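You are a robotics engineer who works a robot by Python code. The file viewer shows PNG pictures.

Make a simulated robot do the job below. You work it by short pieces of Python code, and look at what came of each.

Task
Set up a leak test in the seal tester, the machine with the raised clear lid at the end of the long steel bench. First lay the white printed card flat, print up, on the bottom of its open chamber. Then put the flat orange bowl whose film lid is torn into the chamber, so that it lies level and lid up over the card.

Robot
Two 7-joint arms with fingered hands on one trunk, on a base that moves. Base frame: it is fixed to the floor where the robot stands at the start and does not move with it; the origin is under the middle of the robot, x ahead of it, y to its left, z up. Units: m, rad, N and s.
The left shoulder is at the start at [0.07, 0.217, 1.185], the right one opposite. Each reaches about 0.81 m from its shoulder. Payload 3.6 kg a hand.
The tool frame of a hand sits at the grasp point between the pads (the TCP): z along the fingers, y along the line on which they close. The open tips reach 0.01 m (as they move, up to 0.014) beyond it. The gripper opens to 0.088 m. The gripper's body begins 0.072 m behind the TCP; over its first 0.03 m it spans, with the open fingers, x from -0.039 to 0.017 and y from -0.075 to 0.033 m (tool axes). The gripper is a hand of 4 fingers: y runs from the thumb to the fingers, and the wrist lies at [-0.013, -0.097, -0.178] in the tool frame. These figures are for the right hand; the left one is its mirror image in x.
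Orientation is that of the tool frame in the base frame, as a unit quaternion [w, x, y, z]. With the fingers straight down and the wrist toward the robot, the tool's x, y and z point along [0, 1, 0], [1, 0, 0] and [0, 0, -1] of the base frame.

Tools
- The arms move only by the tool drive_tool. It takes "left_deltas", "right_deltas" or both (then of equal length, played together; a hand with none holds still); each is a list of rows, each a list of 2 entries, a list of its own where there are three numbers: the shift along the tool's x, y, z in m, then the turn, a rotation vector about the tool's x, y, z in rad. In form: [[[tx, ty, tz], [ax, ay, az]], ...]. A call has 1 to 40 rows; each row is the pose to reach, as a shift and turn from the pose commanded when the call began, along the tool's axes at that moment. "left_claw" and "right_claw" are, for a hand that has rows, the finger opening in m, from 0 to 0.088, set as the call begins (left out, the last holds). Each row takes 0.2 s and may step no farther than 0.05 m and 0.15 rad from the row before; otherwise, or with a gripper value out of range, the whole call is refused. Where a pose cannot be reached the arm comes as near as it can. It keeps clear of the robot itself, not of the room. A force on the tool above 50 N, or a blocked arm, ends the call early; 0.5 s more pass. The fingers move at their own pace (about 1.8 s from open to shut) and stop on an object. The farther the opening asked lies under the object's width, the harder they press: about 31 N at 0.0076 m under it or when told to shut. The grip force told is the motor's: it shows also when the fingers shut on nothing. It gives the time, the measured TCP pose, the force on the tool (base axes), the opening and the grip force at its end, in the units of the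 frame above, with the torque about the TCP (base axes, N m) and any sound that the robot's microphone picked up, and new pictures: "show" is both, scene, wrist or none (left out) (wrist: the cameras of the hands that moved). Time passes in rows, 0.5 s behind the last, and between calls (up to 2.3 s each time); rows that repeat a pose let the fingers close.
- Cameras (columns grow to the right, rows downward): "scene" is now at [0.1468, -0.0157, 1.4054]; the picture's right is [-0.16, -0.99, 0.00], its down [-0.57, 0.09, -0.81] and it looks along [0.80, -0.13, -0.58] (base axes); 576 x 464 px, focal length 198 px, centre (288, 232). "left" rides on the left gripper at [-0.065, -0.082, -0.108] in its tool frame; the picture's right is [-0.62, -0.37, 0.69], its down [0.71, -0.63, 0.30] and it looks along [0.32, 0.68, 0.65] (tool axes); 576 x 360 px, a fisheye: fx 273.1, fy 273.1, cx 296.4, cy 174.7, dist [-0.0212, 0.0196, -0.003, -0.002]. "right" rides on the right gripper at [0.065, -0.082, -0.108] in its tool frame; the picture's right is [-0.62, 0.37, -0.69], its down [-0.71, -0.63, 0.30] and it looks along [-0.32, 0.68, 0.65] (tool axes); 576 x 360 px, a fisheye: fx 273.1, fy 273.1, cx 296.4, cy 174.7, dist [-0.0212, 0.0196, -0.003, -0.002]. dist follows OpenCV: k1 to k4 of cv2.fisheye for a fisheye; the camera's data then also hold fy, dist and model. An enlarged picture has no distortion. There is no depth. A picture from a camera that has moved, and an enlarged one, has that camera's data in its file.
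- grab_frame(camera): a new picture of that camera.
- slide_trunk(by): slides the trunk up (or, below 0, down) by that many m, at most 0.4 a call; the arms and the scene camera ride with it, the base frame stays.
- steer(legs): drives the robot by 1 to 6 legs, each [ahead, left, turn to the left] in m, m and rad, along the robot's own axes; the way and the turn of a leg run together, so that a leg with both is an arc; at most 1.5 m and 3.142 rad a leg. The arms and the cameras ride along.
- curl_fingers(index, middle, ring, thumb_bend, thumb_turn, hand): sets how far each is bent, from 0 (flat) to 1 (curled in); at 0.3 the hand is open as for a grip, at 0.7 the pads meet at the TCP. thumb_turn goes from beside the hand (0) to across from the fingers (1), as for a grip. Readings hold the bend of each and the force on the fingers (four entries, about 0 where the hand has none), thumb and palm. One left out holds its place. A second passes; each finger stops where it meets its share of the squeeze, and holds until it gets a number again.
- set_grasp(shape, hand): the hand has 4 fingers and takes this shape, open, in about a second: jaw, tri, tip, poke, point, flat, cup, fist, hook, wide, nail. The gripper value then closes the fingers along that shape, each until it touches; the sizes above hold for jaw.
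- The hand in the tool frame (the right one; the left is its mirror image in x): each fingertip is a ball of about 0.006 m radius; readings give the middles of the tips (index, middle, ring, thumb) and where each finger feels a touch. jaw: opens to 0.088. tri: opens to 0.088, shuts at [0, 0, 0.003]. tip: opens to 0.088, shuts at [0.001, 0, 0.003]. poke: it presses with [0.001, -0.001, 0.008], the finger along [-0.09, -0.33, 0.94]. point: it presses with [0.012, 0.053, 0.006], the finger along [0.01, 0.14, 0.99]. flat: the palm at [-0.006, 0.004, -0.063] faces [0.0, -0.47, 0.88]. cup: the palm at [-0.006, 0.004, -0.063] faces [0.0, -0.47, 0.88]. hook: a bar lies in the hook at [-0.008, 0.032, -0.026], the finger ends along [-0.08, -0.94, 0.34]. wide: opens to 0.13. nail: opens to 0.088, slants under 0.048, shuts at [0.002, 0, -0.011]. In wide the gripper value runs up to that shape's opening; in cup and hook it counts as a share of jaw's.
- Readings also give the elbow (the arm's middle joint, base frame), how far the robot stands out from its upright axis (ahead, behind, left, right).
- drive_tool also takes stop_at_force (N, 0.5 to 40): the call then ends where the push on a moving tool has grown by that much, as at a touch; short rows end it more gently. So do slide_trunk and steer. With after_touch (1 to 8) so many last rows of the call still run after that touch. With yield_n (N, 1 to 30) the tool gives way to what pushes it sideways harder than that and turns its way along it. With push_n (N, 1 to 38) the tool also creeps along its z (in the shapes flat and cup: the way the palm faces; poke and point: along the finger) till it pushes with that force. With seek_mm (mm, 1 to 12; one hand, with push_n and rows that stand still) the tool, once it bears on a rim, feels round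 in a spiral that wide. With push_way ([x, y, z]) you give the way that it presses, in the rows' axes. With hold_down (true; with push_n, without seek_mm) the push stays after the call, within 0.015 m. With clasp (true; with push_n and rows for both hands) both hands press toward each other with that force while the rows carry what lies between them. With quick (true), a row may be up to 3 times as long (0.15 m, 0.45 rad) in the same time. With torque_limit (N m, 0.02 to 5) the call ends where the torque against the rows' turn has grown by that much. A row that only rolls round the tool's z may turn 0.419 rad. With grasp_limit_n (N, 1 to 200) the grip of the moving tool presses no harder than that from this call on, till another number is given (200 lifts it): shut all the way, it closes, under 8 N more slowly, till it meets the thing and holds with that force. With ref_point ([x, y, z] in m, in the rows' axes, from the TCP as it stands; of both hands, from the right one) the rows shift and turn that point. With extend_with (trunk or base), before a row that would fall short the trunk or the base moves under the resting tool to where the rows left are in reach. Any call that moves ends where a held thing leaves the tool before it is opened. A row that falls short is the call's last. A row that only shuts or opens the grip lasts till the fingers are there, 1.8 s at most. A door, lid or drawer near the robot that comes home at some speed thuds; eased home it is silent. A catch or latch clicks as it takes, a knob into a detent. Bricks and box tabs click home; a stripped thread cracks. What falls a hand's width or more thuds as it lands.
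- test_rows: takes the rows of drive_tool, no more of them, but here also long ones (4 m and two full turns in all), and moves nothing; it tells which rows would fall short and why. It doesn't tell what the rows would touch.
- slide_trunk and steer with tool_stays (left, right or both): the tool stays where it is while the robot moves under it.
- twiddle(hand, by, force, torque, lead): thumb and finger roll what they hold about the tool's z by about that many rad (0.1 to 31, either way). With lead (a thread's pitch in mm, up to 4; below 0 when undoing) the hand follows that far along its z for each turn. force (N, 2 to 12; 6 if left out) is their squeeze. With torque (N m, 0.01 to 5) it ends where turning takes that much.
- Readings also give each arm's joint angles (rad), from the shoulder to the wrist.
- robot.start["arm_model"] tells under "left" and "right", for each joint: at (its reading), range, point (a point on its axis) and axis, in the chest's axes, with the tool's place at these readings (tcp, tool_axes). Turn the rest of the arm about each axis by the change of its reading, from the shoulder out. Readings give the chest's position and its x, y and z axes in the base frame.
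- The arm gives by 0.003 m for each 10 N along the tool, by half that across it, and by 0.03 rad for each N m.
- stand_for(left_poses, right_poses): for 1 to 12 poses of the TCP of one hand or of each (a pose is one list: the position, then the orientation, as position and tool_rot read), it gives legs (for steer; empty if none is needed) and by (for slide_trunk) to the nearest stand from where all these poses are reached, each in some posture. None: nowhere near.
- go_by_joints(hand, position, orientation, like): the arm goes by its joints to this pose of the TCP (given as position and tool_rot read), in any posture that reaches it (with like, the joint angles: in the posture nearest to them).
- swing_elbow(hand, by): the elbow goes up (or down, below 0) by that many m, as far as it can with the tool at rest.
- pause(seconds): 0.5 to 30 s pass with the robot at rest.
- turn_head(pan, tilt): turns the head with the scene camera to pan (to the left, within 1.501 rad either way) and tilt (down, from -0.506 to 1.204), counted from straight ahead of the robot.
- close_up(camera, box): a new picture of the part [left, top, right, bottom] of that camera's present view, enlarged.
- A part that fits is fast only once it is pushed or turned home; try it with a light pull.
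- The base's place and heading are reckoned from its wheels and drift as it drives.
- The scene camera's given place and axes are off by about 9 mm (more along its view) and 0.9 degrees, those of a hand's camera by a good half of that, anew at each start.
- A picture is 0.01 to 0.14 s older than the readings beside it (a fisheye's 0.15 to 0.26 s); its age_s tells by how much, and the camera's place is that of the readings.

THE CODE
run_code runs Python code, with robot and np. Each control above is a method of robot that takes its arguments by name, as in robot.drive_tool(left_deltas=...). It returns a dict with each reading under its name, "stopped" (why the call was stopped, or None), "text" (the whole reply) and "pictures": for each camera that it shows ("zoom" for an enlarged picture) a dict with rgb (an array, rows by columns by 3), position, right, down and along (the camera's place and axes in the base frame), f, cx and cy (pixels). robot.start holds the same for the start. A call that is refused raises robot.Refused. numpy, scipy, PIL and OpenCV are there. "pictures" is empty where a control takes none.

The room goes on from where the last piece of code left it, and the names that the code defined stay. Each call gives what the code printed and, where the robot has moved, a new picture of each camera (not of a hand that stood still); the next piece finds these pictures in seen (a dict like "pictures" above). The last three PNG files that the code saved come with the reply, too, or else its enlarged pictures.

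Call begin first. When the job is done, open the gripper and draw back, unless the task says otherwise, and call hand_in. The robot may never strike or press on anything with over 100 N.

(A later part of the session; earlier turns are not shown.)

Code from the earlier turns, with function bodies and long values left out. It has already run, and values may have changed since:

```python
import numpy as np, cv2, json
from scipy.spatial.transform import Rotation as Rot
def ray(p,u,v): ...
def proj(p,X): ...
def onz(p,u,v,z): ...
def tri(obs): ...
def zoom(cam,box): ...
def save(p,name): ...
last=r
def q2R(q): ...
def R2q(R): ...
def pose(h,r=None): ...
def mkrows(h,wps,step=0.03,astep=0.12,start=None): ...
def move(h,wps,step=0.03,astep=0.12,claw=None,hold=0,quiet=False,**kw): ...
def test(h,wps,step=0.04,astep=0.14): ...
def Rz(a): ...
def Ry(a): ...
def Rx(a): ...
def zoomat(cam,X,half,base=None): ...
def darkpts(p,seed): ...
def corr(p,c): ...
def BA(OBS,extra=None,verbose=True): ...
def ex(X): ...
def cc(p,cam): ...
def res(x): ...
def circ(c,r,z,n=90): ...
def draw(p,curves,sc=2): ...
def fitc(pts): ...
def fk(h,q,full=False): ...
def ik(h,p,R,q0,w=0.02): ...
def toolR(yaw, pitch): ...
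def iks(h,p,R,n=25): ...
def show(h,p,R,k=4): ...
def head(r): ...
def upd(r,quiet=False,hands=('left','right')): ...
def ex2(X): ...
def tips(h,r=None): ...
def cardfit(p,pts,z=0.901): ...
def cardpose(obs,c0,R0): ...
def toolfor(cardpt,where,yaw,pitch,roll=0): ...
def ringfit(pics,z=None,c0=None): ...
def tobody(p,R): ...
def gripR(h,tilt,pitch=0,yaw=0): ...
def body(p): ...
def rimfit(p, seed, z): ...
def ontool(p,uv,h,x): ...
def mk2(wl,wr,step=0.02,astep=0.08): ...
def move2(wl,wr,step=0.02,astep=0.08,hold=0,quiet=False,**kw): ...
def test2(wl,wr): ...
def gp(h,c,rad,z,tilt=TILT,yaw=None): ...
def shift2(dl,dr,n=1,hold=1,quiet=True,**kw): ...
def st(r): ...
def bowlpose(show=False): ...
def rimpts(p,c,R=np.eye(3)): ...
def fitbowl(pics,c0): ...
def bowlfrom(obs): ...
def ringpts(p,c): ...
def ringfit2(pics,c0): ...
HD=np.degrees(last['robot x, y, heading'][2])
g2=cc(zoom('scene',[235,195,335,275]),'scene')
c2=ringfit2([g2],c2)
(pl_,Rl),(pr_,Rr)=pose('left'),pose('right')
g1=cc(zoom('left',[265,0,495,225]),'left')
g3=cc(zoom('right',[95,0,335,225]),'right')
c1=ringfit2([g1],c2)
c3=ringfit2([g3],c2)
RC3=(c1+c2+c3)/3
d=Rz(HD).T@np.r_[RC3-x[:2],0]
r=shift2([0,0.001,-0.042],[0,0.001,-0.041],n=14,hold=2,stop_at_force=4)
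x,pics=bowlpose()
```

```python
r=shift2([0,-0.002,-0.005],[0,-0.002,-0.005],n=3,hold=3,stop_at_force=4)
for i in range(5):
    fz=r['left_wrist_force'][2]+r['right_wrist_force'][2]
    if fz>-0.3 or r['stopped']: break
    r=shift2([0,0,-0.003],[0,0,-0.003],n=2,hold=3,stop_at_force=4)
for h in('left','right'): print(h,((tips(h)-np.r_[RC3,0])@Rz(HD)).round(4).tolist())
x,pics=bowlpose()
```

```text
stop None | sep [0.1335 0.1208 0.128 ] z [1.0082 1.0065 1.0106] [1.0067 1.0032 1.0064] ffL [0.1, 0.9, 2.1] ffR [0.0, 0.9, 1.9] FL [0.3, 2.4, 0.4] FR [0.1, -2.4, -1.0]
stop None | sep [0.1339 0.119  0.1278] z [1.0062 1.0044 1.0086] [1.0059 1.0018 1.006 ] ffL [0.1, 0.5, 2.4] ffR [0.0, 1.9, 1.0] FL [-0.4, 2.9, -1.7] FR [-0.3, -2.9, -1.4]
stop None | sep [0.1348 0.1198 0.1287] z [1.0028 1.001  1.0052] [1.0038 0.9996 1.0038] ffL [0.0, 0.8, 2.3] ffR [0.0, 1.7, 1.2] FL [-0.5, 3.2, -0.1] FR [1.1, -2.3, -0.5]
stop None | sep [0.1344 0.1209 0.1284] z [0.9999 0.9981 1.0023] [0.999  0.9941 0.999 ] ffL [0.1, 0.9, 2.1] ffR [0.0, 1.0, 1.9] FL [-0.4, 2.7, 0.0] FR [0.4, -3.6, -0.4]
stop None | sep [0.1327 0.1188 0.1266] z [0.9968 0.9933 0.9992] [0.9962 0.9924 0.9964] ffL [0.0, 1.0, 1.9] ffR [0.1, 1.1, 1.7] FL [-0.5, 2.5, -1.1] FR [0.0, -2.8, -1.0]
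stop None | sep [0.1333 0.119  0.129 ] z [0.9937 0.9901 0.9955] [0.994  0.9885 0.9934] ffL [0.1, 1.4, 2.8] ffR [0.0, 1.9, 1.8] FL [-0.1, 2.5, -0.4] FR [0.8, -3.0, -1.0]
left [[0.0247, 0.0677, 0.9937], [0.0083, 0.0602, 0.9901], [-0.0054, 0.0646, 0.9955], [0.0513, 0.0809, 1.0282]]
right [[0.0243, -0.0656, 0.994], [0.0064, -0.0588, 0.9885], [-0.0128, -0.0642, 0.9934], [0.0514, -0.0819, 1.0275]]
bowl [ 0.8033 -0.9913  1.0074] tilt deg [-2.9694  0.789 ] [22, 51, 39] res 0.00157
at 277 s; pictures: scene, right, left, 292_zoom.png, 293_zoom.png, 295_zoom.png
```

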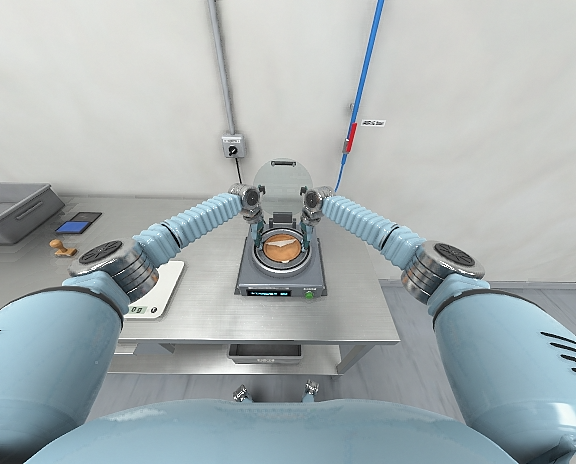

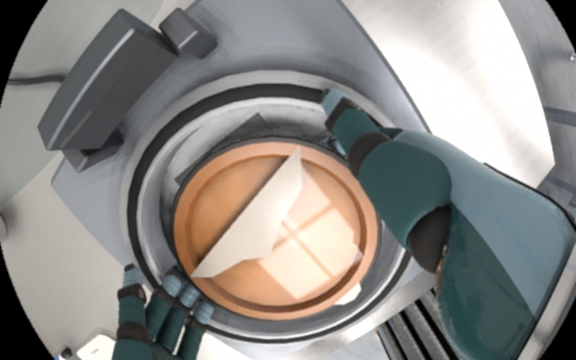

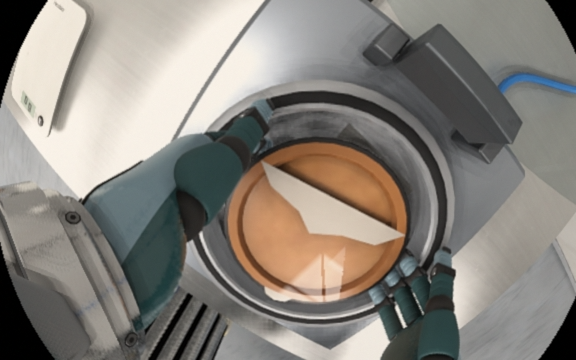

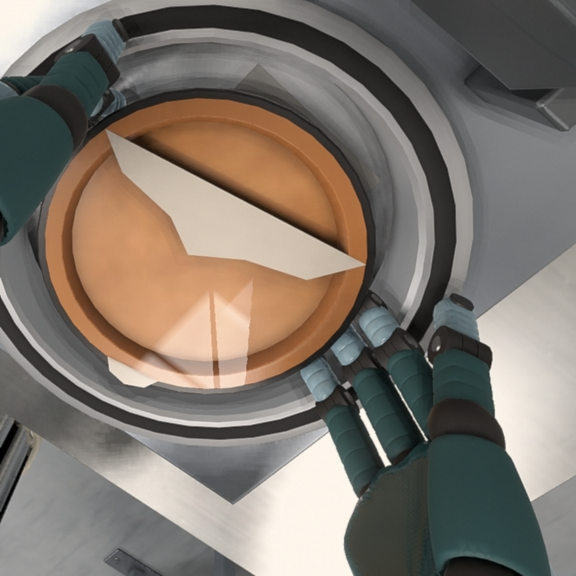

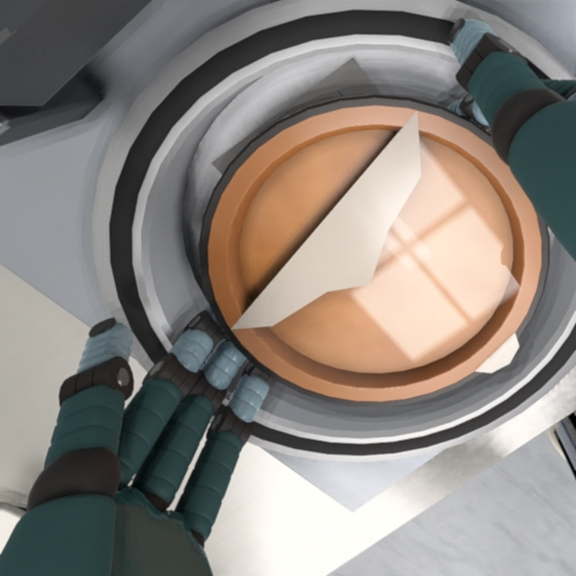

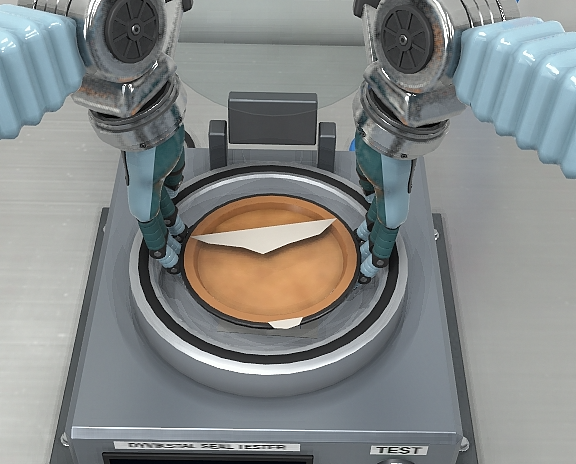

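```python
def rep():
    for h in('left','right'):
        T=(tips(h)-np.r_[RC3,0])@Rz(HD); print('    ',h,'rad',np.hypot(T[:3,0],T[:3,1]).round(4),'z',T[:3,2].round(4),last[h+'_bend'][:3])
r=shift2([0,0.0015,0.002],[0,-0.0015,0.003],n=2,hold=1); rep()
for h in('left','right'): r=upd(robot.curl_fingers(index=0.15,middle=0.17,ring=0.16,hand=h),quiet=True); st(r)
rep()
r=shift2([0,0.001,0.003],[0,-0.001,0.003],n=2,hold=1); rep()
for h in('right','left'): r=upd(robot.curl_fingers(index=0.13,middle=0.135,ring=0.13,hand=h),quiet=True); st(r)
rep()
x,pics=bowlpose()
```

```text
stop None | sep [0.1337 0.1205 0.13  ] z [0.9957 0.9928 0.9976] [0.9983 0.9909 0.9968] ffL [0.3, 0.6, 1.6] ffR [0.6, 1.3, 1.1] FL [-0.5, 2.5, -0.7] FR [0.0, -0.7, -0.7]
     left rad [0.0713 0.0611 0.0657] z [0.9957 0.9928 0.9976] [0.16, 0.2, 0.19]
     right rad [0.0711 0.0604 0.0656] z [0.9983 0.9909 0.9968] [0.18, 0.18, 0.19]
stop None | sep [0.1369 0.1227 0.1321] z [0.995  0.9914 0.9953] [0.998  0.991  0.9958] ffL [0.0, 1.8, 0.9] ffR [0.3, 0.9, 1.4] FL [0.8, 1.8, -1.2] FR [-0.4, -1.1, -0.2]
stop None | sep [0.1356 0.1222 0.135 ] z [0.9972 0.9922 0.9964] [0.9969 0.9914 0.9946] ffL [0.0, 2.8, 1.5] ffR [2.8, 2.6, 0.1] FL [-0.1, 0.9, -0.6] FR [-1.1, -0.3, 0.1]
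     left rad [0.0721 0.0629 0.0682] z [0.9972 0.9922 0.9964] [0.16, 0.18, 0.16]
     right rad [0.0717 0.06   0.0687] z [0.9969 0.9914 0.9946] [0.18, 0.18, 0.15]
stop None | sep [0.1407 0.1303 0.1395] z [0.9987 0.994  0.9997] [0.9984 0.9905 0.9963] ffL [0.0, 1.3, 1.0] ffR [3.3, 0.7, 0.4] FL [-0.6, -0.1, -0.9] FR [-1.6, 2.0, 0.2]
     left rad [0.0758 0.0656 0.0705] z [0.9987 0.994  0.9997] [0.12, 0.17, 0.15]
     right rad [0.0734 0.0659 0.0701] z [0.9984 0.9905 0.9963] [0.17, 0.16, 0.15]
stop None | sep [0.1393 0.1362 0.142 ] z [0.999  0.9937 0.9992] [0.9986 0.9895 0.9965] ffL [0.1, 2.0, 1.2] ffR [3.6, 0.2, 1.3] FL [0.9, -0.3, 0.5] FR [-0.3, 4.1, -0.3]
stop None | sep [0.1372 0.1375 0.1409] z [0.9987 0.9918 0.9989] [0.999  0.9895 0.997 ] ffL [0.0, 4.1, 0.6] ffR [4.8, 0.2, 0.4] FL [1.2, -3.7, 1.7] FR [-2.1, 3.6, 1.1]
     left rad [0.0712 0.0678 0.07  ] z [0.9987 0.9918 0.9989] [0.13, 0.13, 0.14]
     right rad [0.0746 0.0701 0.0725] z [0.999  0.9895 0.997 ] [0.15, 0.11, 0.13]
bowl [ 0.8016 -0.9913  1.0035] tilt deg [-3.0943 -2.6261] [35, 46, 47] res 0.00147
at 285 s; pictures: scene, right, left, 303_zoom.png, 304_zoom.png, 306_zoom.png
```

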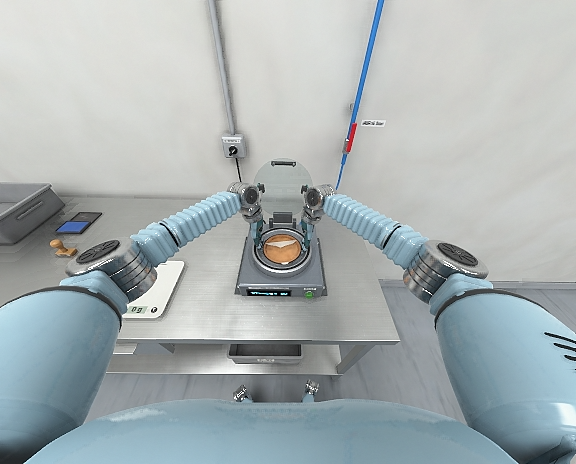

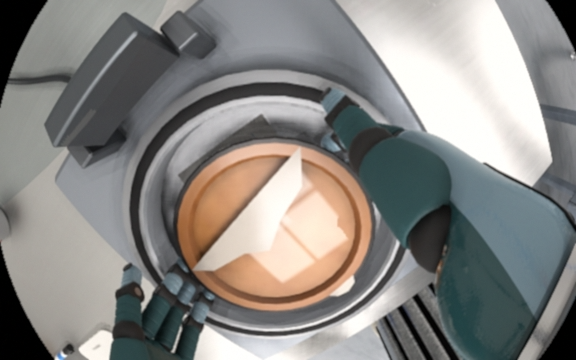

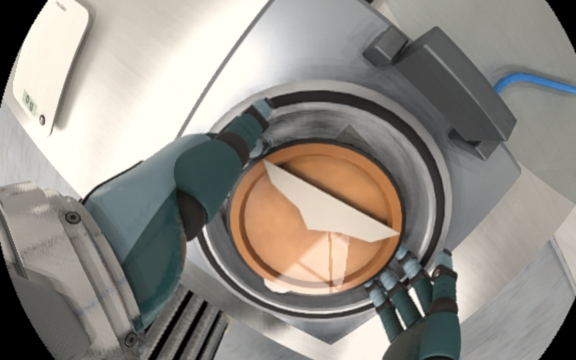

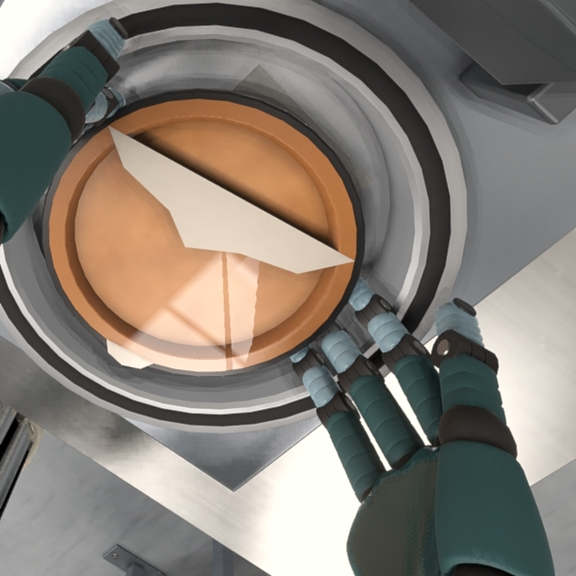

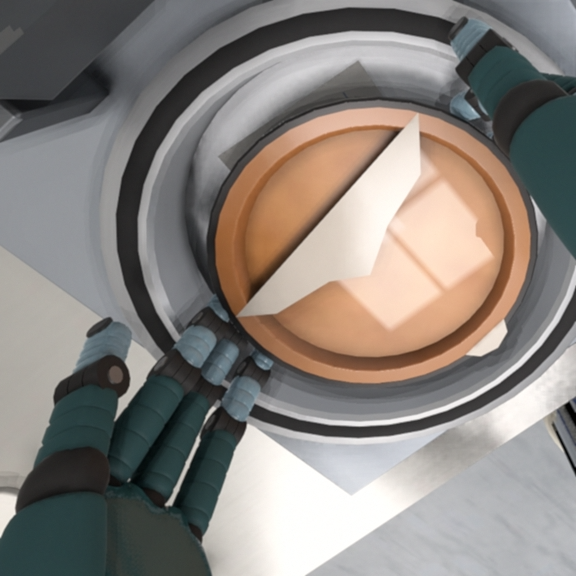

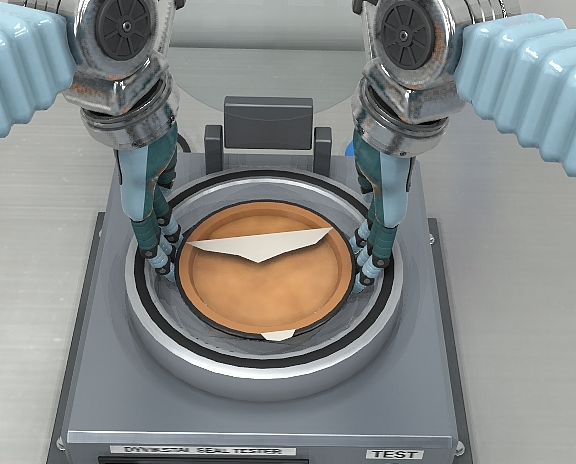

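```python
def rot2(deg,piv_r,piv_z,dl,dr,n=5,**kw):
    a={}
    for h,sg,d in(('left',1,dl),('right',-1,dr)):
        p,R=pose(h); piv=np.r_[RC3,piv_z]+Rz(HD)@[0,sg*piv_r,0]; rows=[]
        for i in range(1,n+1):
            Q=Rz(HD)@Rx(sg*deg*i/n)@Rz(-HD); pi=piv+Q@(p-piv)+Rz(HD)@np.array(d)*i/n
            rows.append([(R.T@(pi-p)).tolist(),Rot.from_matrix(R.T@Q@R).as_rotvec().tolist()])
        a[h+'_deltas']=rows+[rows[-1]]
    if kw.pop('dry',False): print(robot.test_rows(**a)['text']); return
    r=upd(robot.drive_tool(**a,**kw),quiet=True); head(r); st(r); return r
rot2(8,0.080,1.012,[0,0,0.002],[0,0,0.003],dry=True)
r=rot2(8,0.080,1.012,[0,0,0.002],[0,0,0.003],n=8,stop_at_force=6); rep()
x,pics=bowlpose()
```

```text
every row is in reach
left fingertips at the last pose, as now bent (base frame): [[0.822, -0.916, 0.998], [0.807, -0.918, 0.992], [0.791, -0.917, 0.998], [0.848, -0.909, 1.035]]
right fingertips at the last pose, as now bent (base frame): [[0.831, -1.062, 1.0], [0.806, -1.064, 0.991], [0.794, -1.066, 0.999], [0.856, -1.069, 1.037]]
   | ["left joints allow a turn about the tool's z of: [1.571, -0.349]", "right joints allow a turn about the tool's z of: [0.349, -1.745]"]
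stop None | sep [0.1469 0.1469 0.148 ] z [0.998  0.9917 0.998 ] [0.9999 0.9911 0.9981] ffL [0.0, 2.7, 0.0] ffR [3.8, 0.0, 0.0] FL [0.8, -3.0, 1.1] FR [-2.7, 2.6, -0.6]
     left rad [0.0779 0.0723 0.0747] z [0.998  0.9917 0.998 ] [0.13, 0.14, 0.13]
     right rad [0.0773 0.0747 0.0746] z [0.9999 0.9911 0.9981] [0.15, 0.11, 0.13]
bowl [ 0.8    -0.9909  1.0074] tilt deg [-0.2445 -1.0863] [19, 57, 31] res 0.0007
at 288 s; pictures: scene, right, left, 310_zoom.png, 311_zoom.png, 313_zoom.png
```

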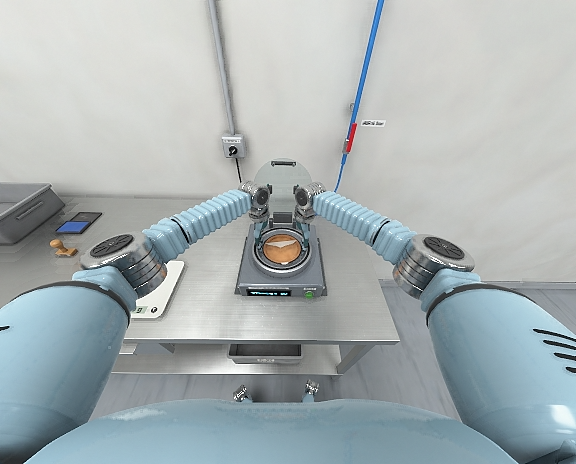

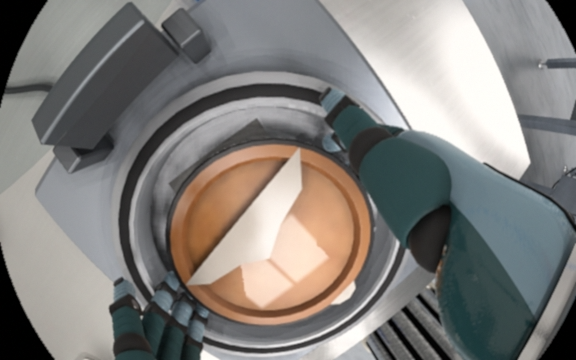

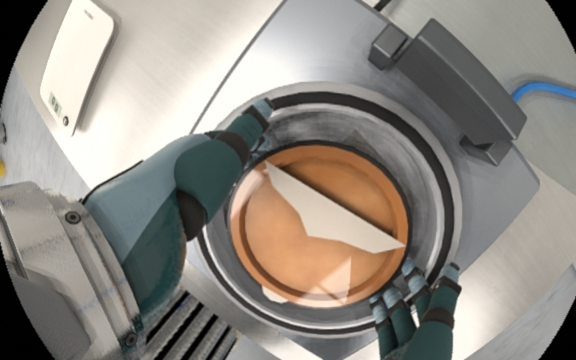

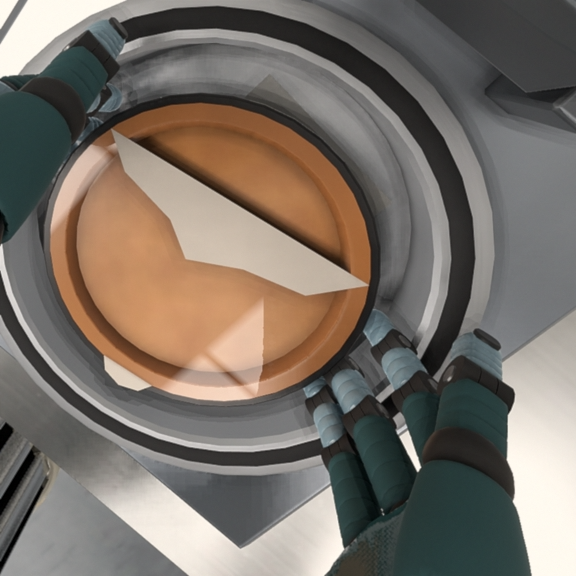

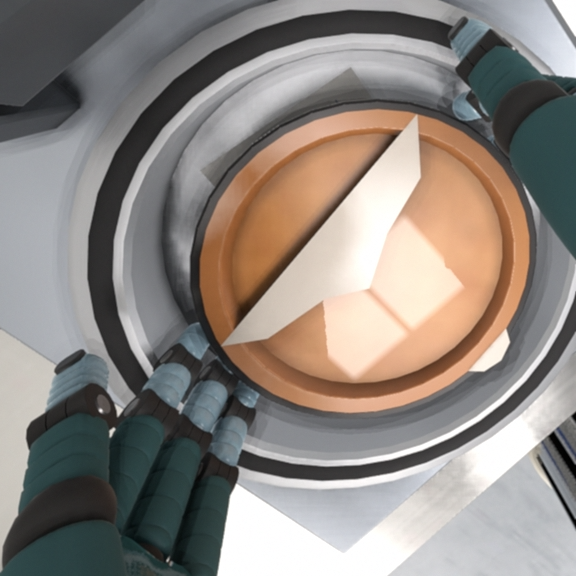

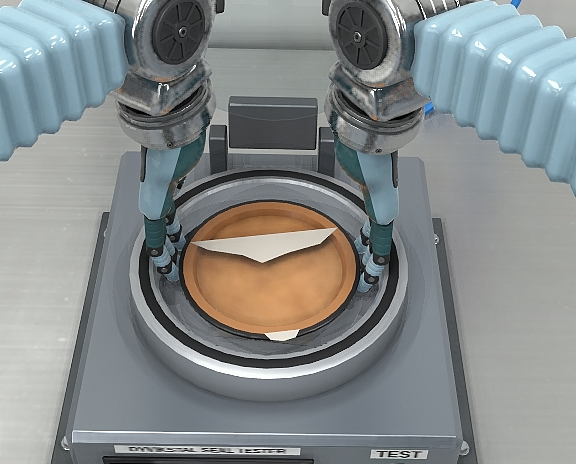

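```python
r=shift2([0,0.002,0.006],[0,-0.001,0.006],n=5,hold=1,stop_at_force=6); rep()
r=shift2([0,0.002,0.006],[0,-0.002,0.006],n=5,hold=1,stop_at_force=6); rep()
x,pics=bowlpose()
```

```text
stop None | sep [0.152  0.1496 0.1511] z [1.0036 0.9974 1.0037] [1.0065 0.9969 1.0039] ffL [0.0, 2.7, 0.1] ffR [2.0, 0.0, 0.0] FL [-0.2, -2.2, 0.2] FR [-1.1, 0.7, 0.9]
     left rad [0.0798 0.0736 0.0763] z [1.0036 0.9974 1.0037] [0.13, 0.14, 0.13]
     right rad [0.0809 0.0761 0.076 ] z [1.0065 0.9969 1.0039] [0.14, 0.11, 0.13]
stop None | sep [0.1553 0.1535 0.1547] z [1.0109 1.0036 1.011 ] [1.0126 1.0041 1.0111] ffL [0.4, 1.8, 0.0] ffR [0.8, 0.0, 0.1] FL [-1.1, -2.6, 0.8] FR [0.7, 0.6, -0.4]
     left rad [0.0807 0.0751 0.0776] z [1.0109 1.0036 1.011 ] [0.13, 0.14, 0.13]
     right rad [0.0827 0.0785 0.0782] z [1.0126 1.0041 1.0111] [0.14, 0.11, 0.13]
bowl [ 0.7996 -0.9906  1.0084] tilt deg [ 1.0127 -0.8384] [22, 42, 38] res 0.00063
at 291 s; pictures: scene, right, left, 317_zoom.png, 318_zoom.png, 320_zoom.png
```

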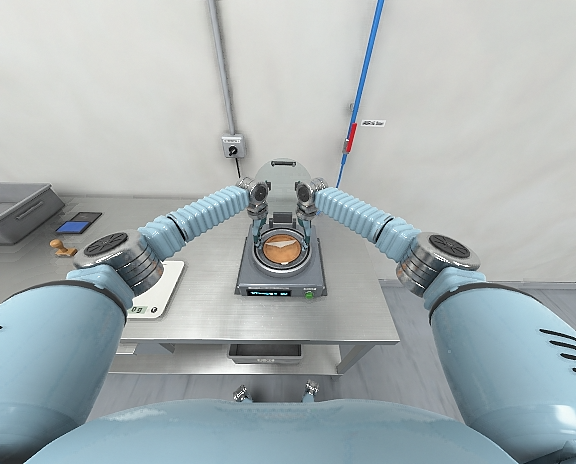

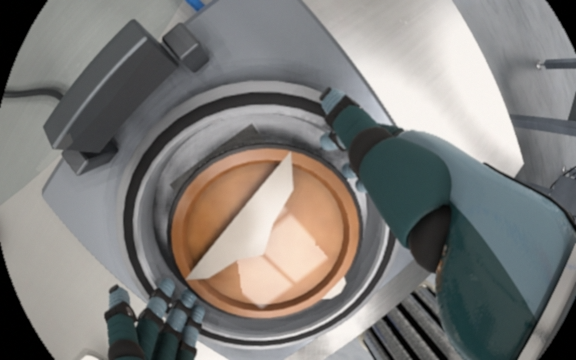

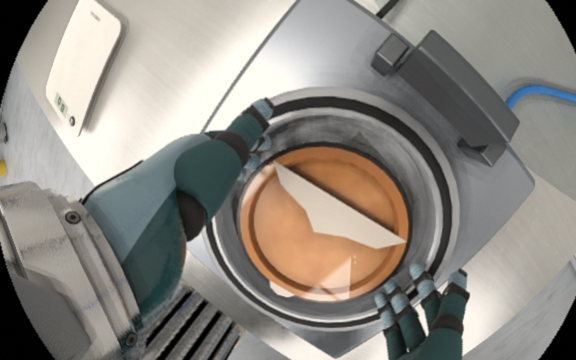

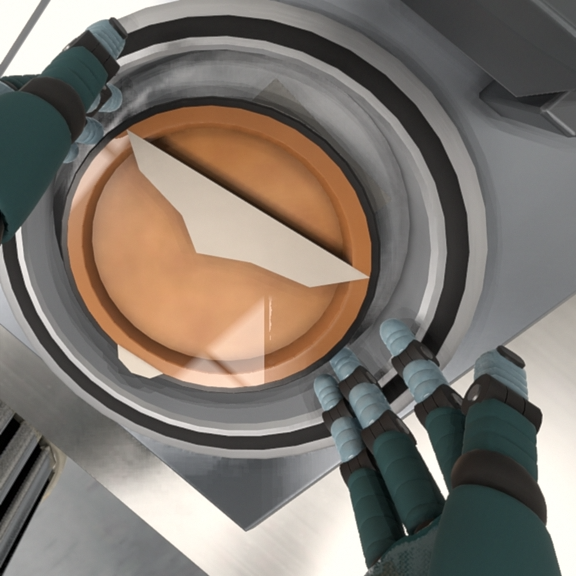

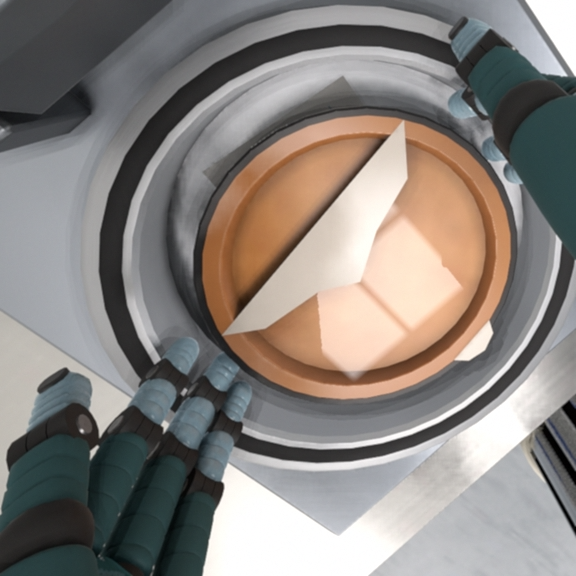

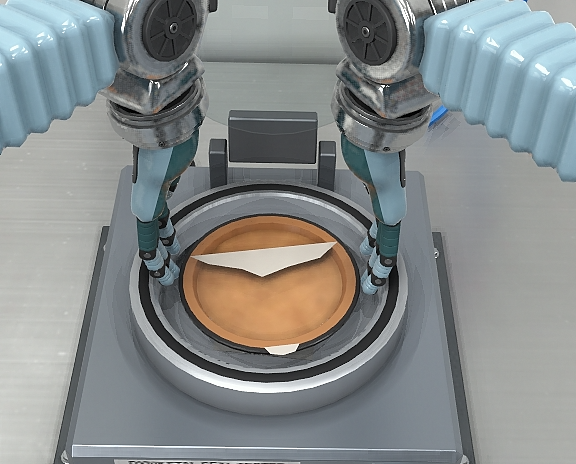

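```python
r=shift2([0,0,0.025],[0,0,0.025],n=10,hold=1,stop_at_force=6); rep()
assert r['stopped'] is None
r=shift2([-0.02,0.03,0.05],[-0.02,-0.03,0.05],n=6,hold=1)
r=shift2([-0.08,0.05,0.02],[-0.08,-0.05,0.02],n=6,hold=3,quiet=False)
f1=zoomat('left',np.r_[RC3,1.0],95); f2=zoomat('right',np.r_[RC3,1.0],95); f3=zoomat('scene',np.r_[RC3,1.0],55)
x=fitbowl([cc(f1,'left'),cc(f2,'right'),cc(f3,'scene')],np.r_[RC3,1.008]); print(x[:2]-RC3)
```

```text
stop None | sep [0.1564 0.1594 0.1571] z [1.0356 1.0279 1.0353] [1.0351 1.0265 1.0338] ffL [0.0, 0.0, 0.1] ffR [0.1, 0.0, 0.0] FL [0.9, -0.1, 0.0] FR [0.3, -0.2, 0.7]
     left rad [0.0835 0.0821 0.0796] z [1.0356 1.0279 1.0353] [0.13, 0.11, 0.13]
     right rad [0.0809 0.0774 0.0784] z [1.0351 1.0265 1.0338] [0.12, 0.11, 0.13]
stop None | sep [0.2149 0.2179 0.2157] z [1.0864 1.0787 1.086 ] [1.0851 1.0765 1.0839] ffL [0.0, 0.0, 0.0] ffR [0.0, 0.1, 0.0] FL [-0.5, -0.5, -0.4] FR [-0.3, -0.8, 0.3]
t 297.8 stopped None base [0.1992, -1.0285, 0.054] chest z 1.3412
  left [0.7124, -0.8917, 1.1473] [0.018, -0.015, 0.92, -0.39] F [0.0, 0.5, -0.4] gap 0.0302 grip 0.1 ff [0.0, 0.1, 0.0, 0.0, 0.0, 0.0]
  right [0.7224, -1.0978, 1.1481] [-0.391, 0.92, 0.032, -0.001] F [-0.5, 0.4, 0.0] gap 0.0307 grip 0.1 ff [0.0, 0.0, 0.0, 0.1, 0.0, 0.0]
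   | ["left joints allow a turn about the tool's z of: [1.745, -0.873]", "right joints allow a turn about the tool's z of: [0.873, -1.745]"]
stop None | sep [0.3148 0.3178 0.3155] z [1.1033 1.0956 1.1029] [1.1048 1.0962 1.1035] ffL [0.0, 0.1, 0.0] ffR [0.0, 0.0, 0.0] FL [0.0, 0.5, -0.4] FR [-0.5, 0.4, 0.0]
bowl [ 0.8002 -0.9906  1.0078] tilt deg [ 0.8211 -0.6153] [68, 59, 68] res 0.00037
[-0.0009 -0.0003]
at 298 s; pictures: scene, right, left, 326_zoom.png, 328_zoom.png, 330_zoom.png
```

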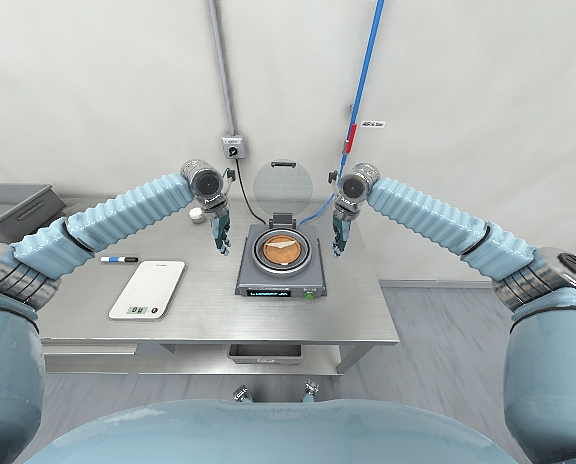

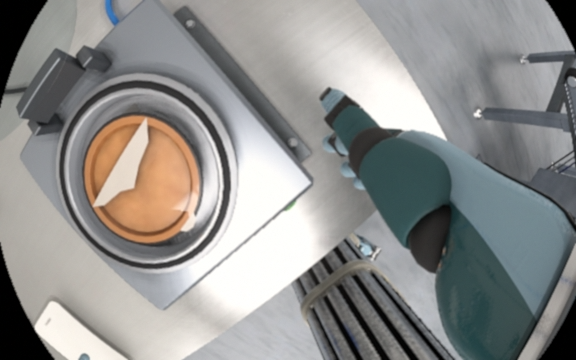

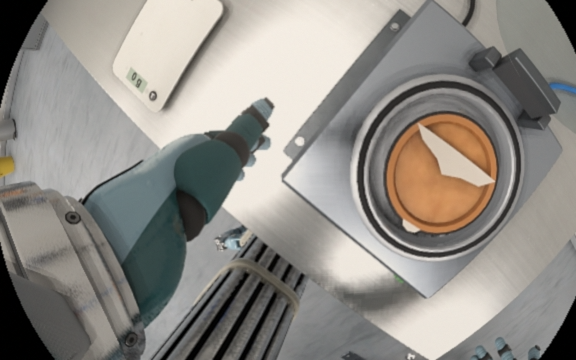

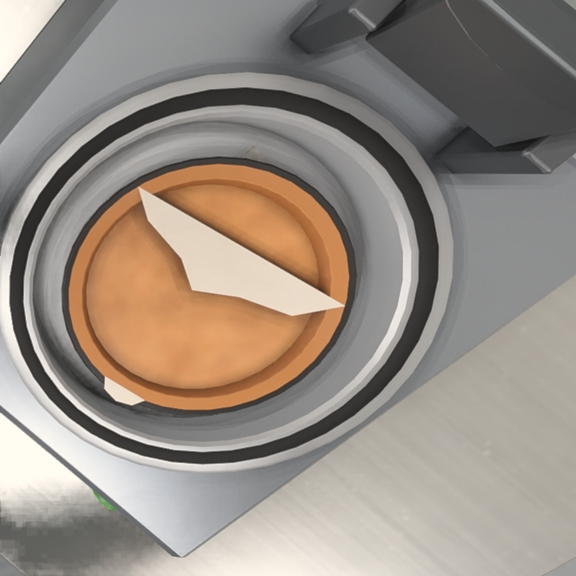

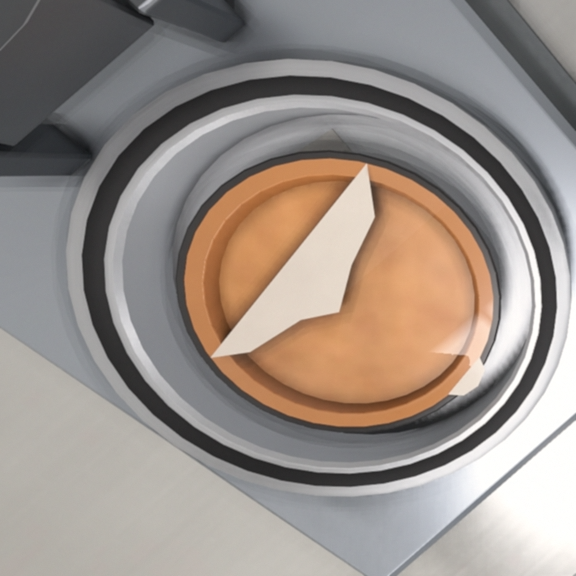

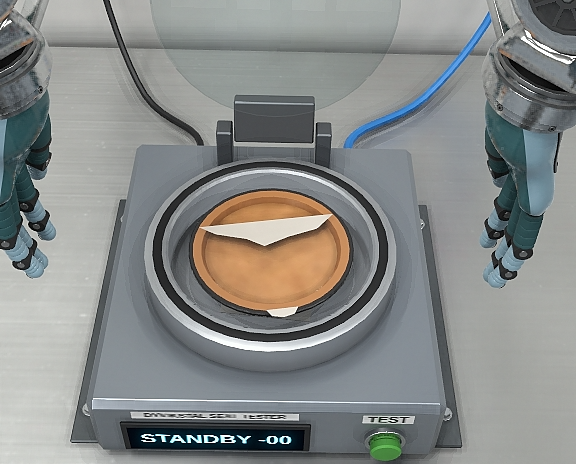

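```python
r=upd(robot.steer(legs=[[-0.22,0.0,0]]),quiet=True)
for h in('left','right'): r=upd(robot.set_grasp(shape='jaw',hand=h),quiet=True)
r=upd(robot.pause(seconds=3))
k1=zoomat('scene',np.r_[RC3,1.03],55)
r=upd(robot.turn_head(pan=0.6,tilt=0.6),quiet=True)
k2=zoom('scene',[60,150,380,400])
```

```text
t 306.6 stopped None base [-0.0177, -1.0419, 0.053] chest z 1.3421
  left [0.4928, -0.9055, 1.1512] [0.016, -0.016, 0.921, -0.39] F [0.6, 0.8, 0.6] gap 0.0878 grip 0.1 ff [0.0, 0.0, 0.0, 0.0, 0.1, 0.0]
  right [0.5054, -1.1109, 1.15] [-0.391, 0.92, 0.032, -0.001] F [-0.9, 0.3, -0.6] gap 0.0879 grip 0.1 ff [0.0, 0.0, 0.0, 0.0, 0.0, 0.0]
   | []
at 308 s; pictures: scene, right, left, 337_zoom.png, 339_zoom.png
```

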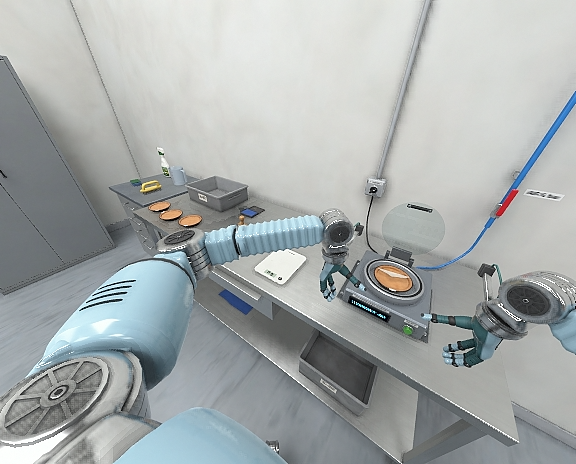

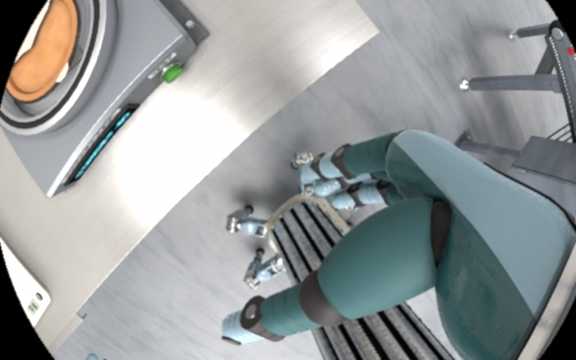

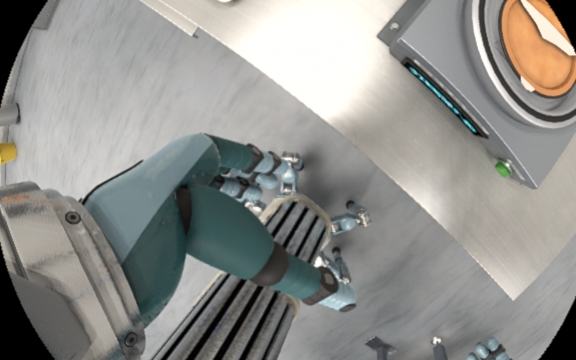

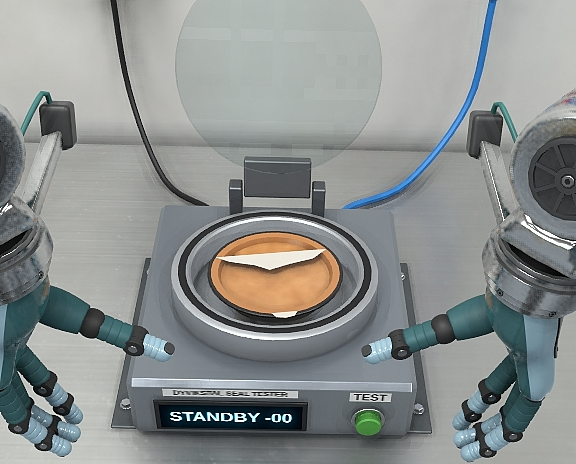

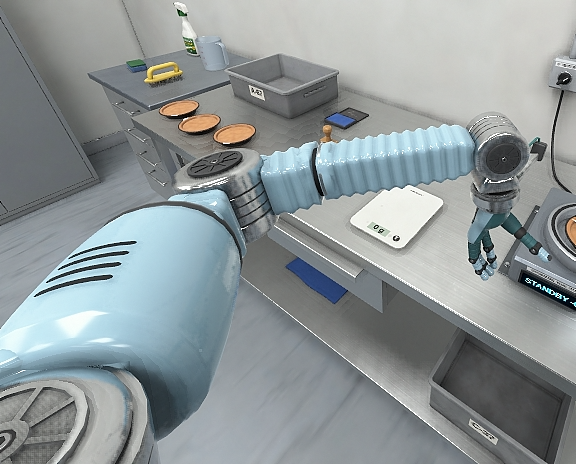

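Request:
hand_in()

```text
Handed in.
```

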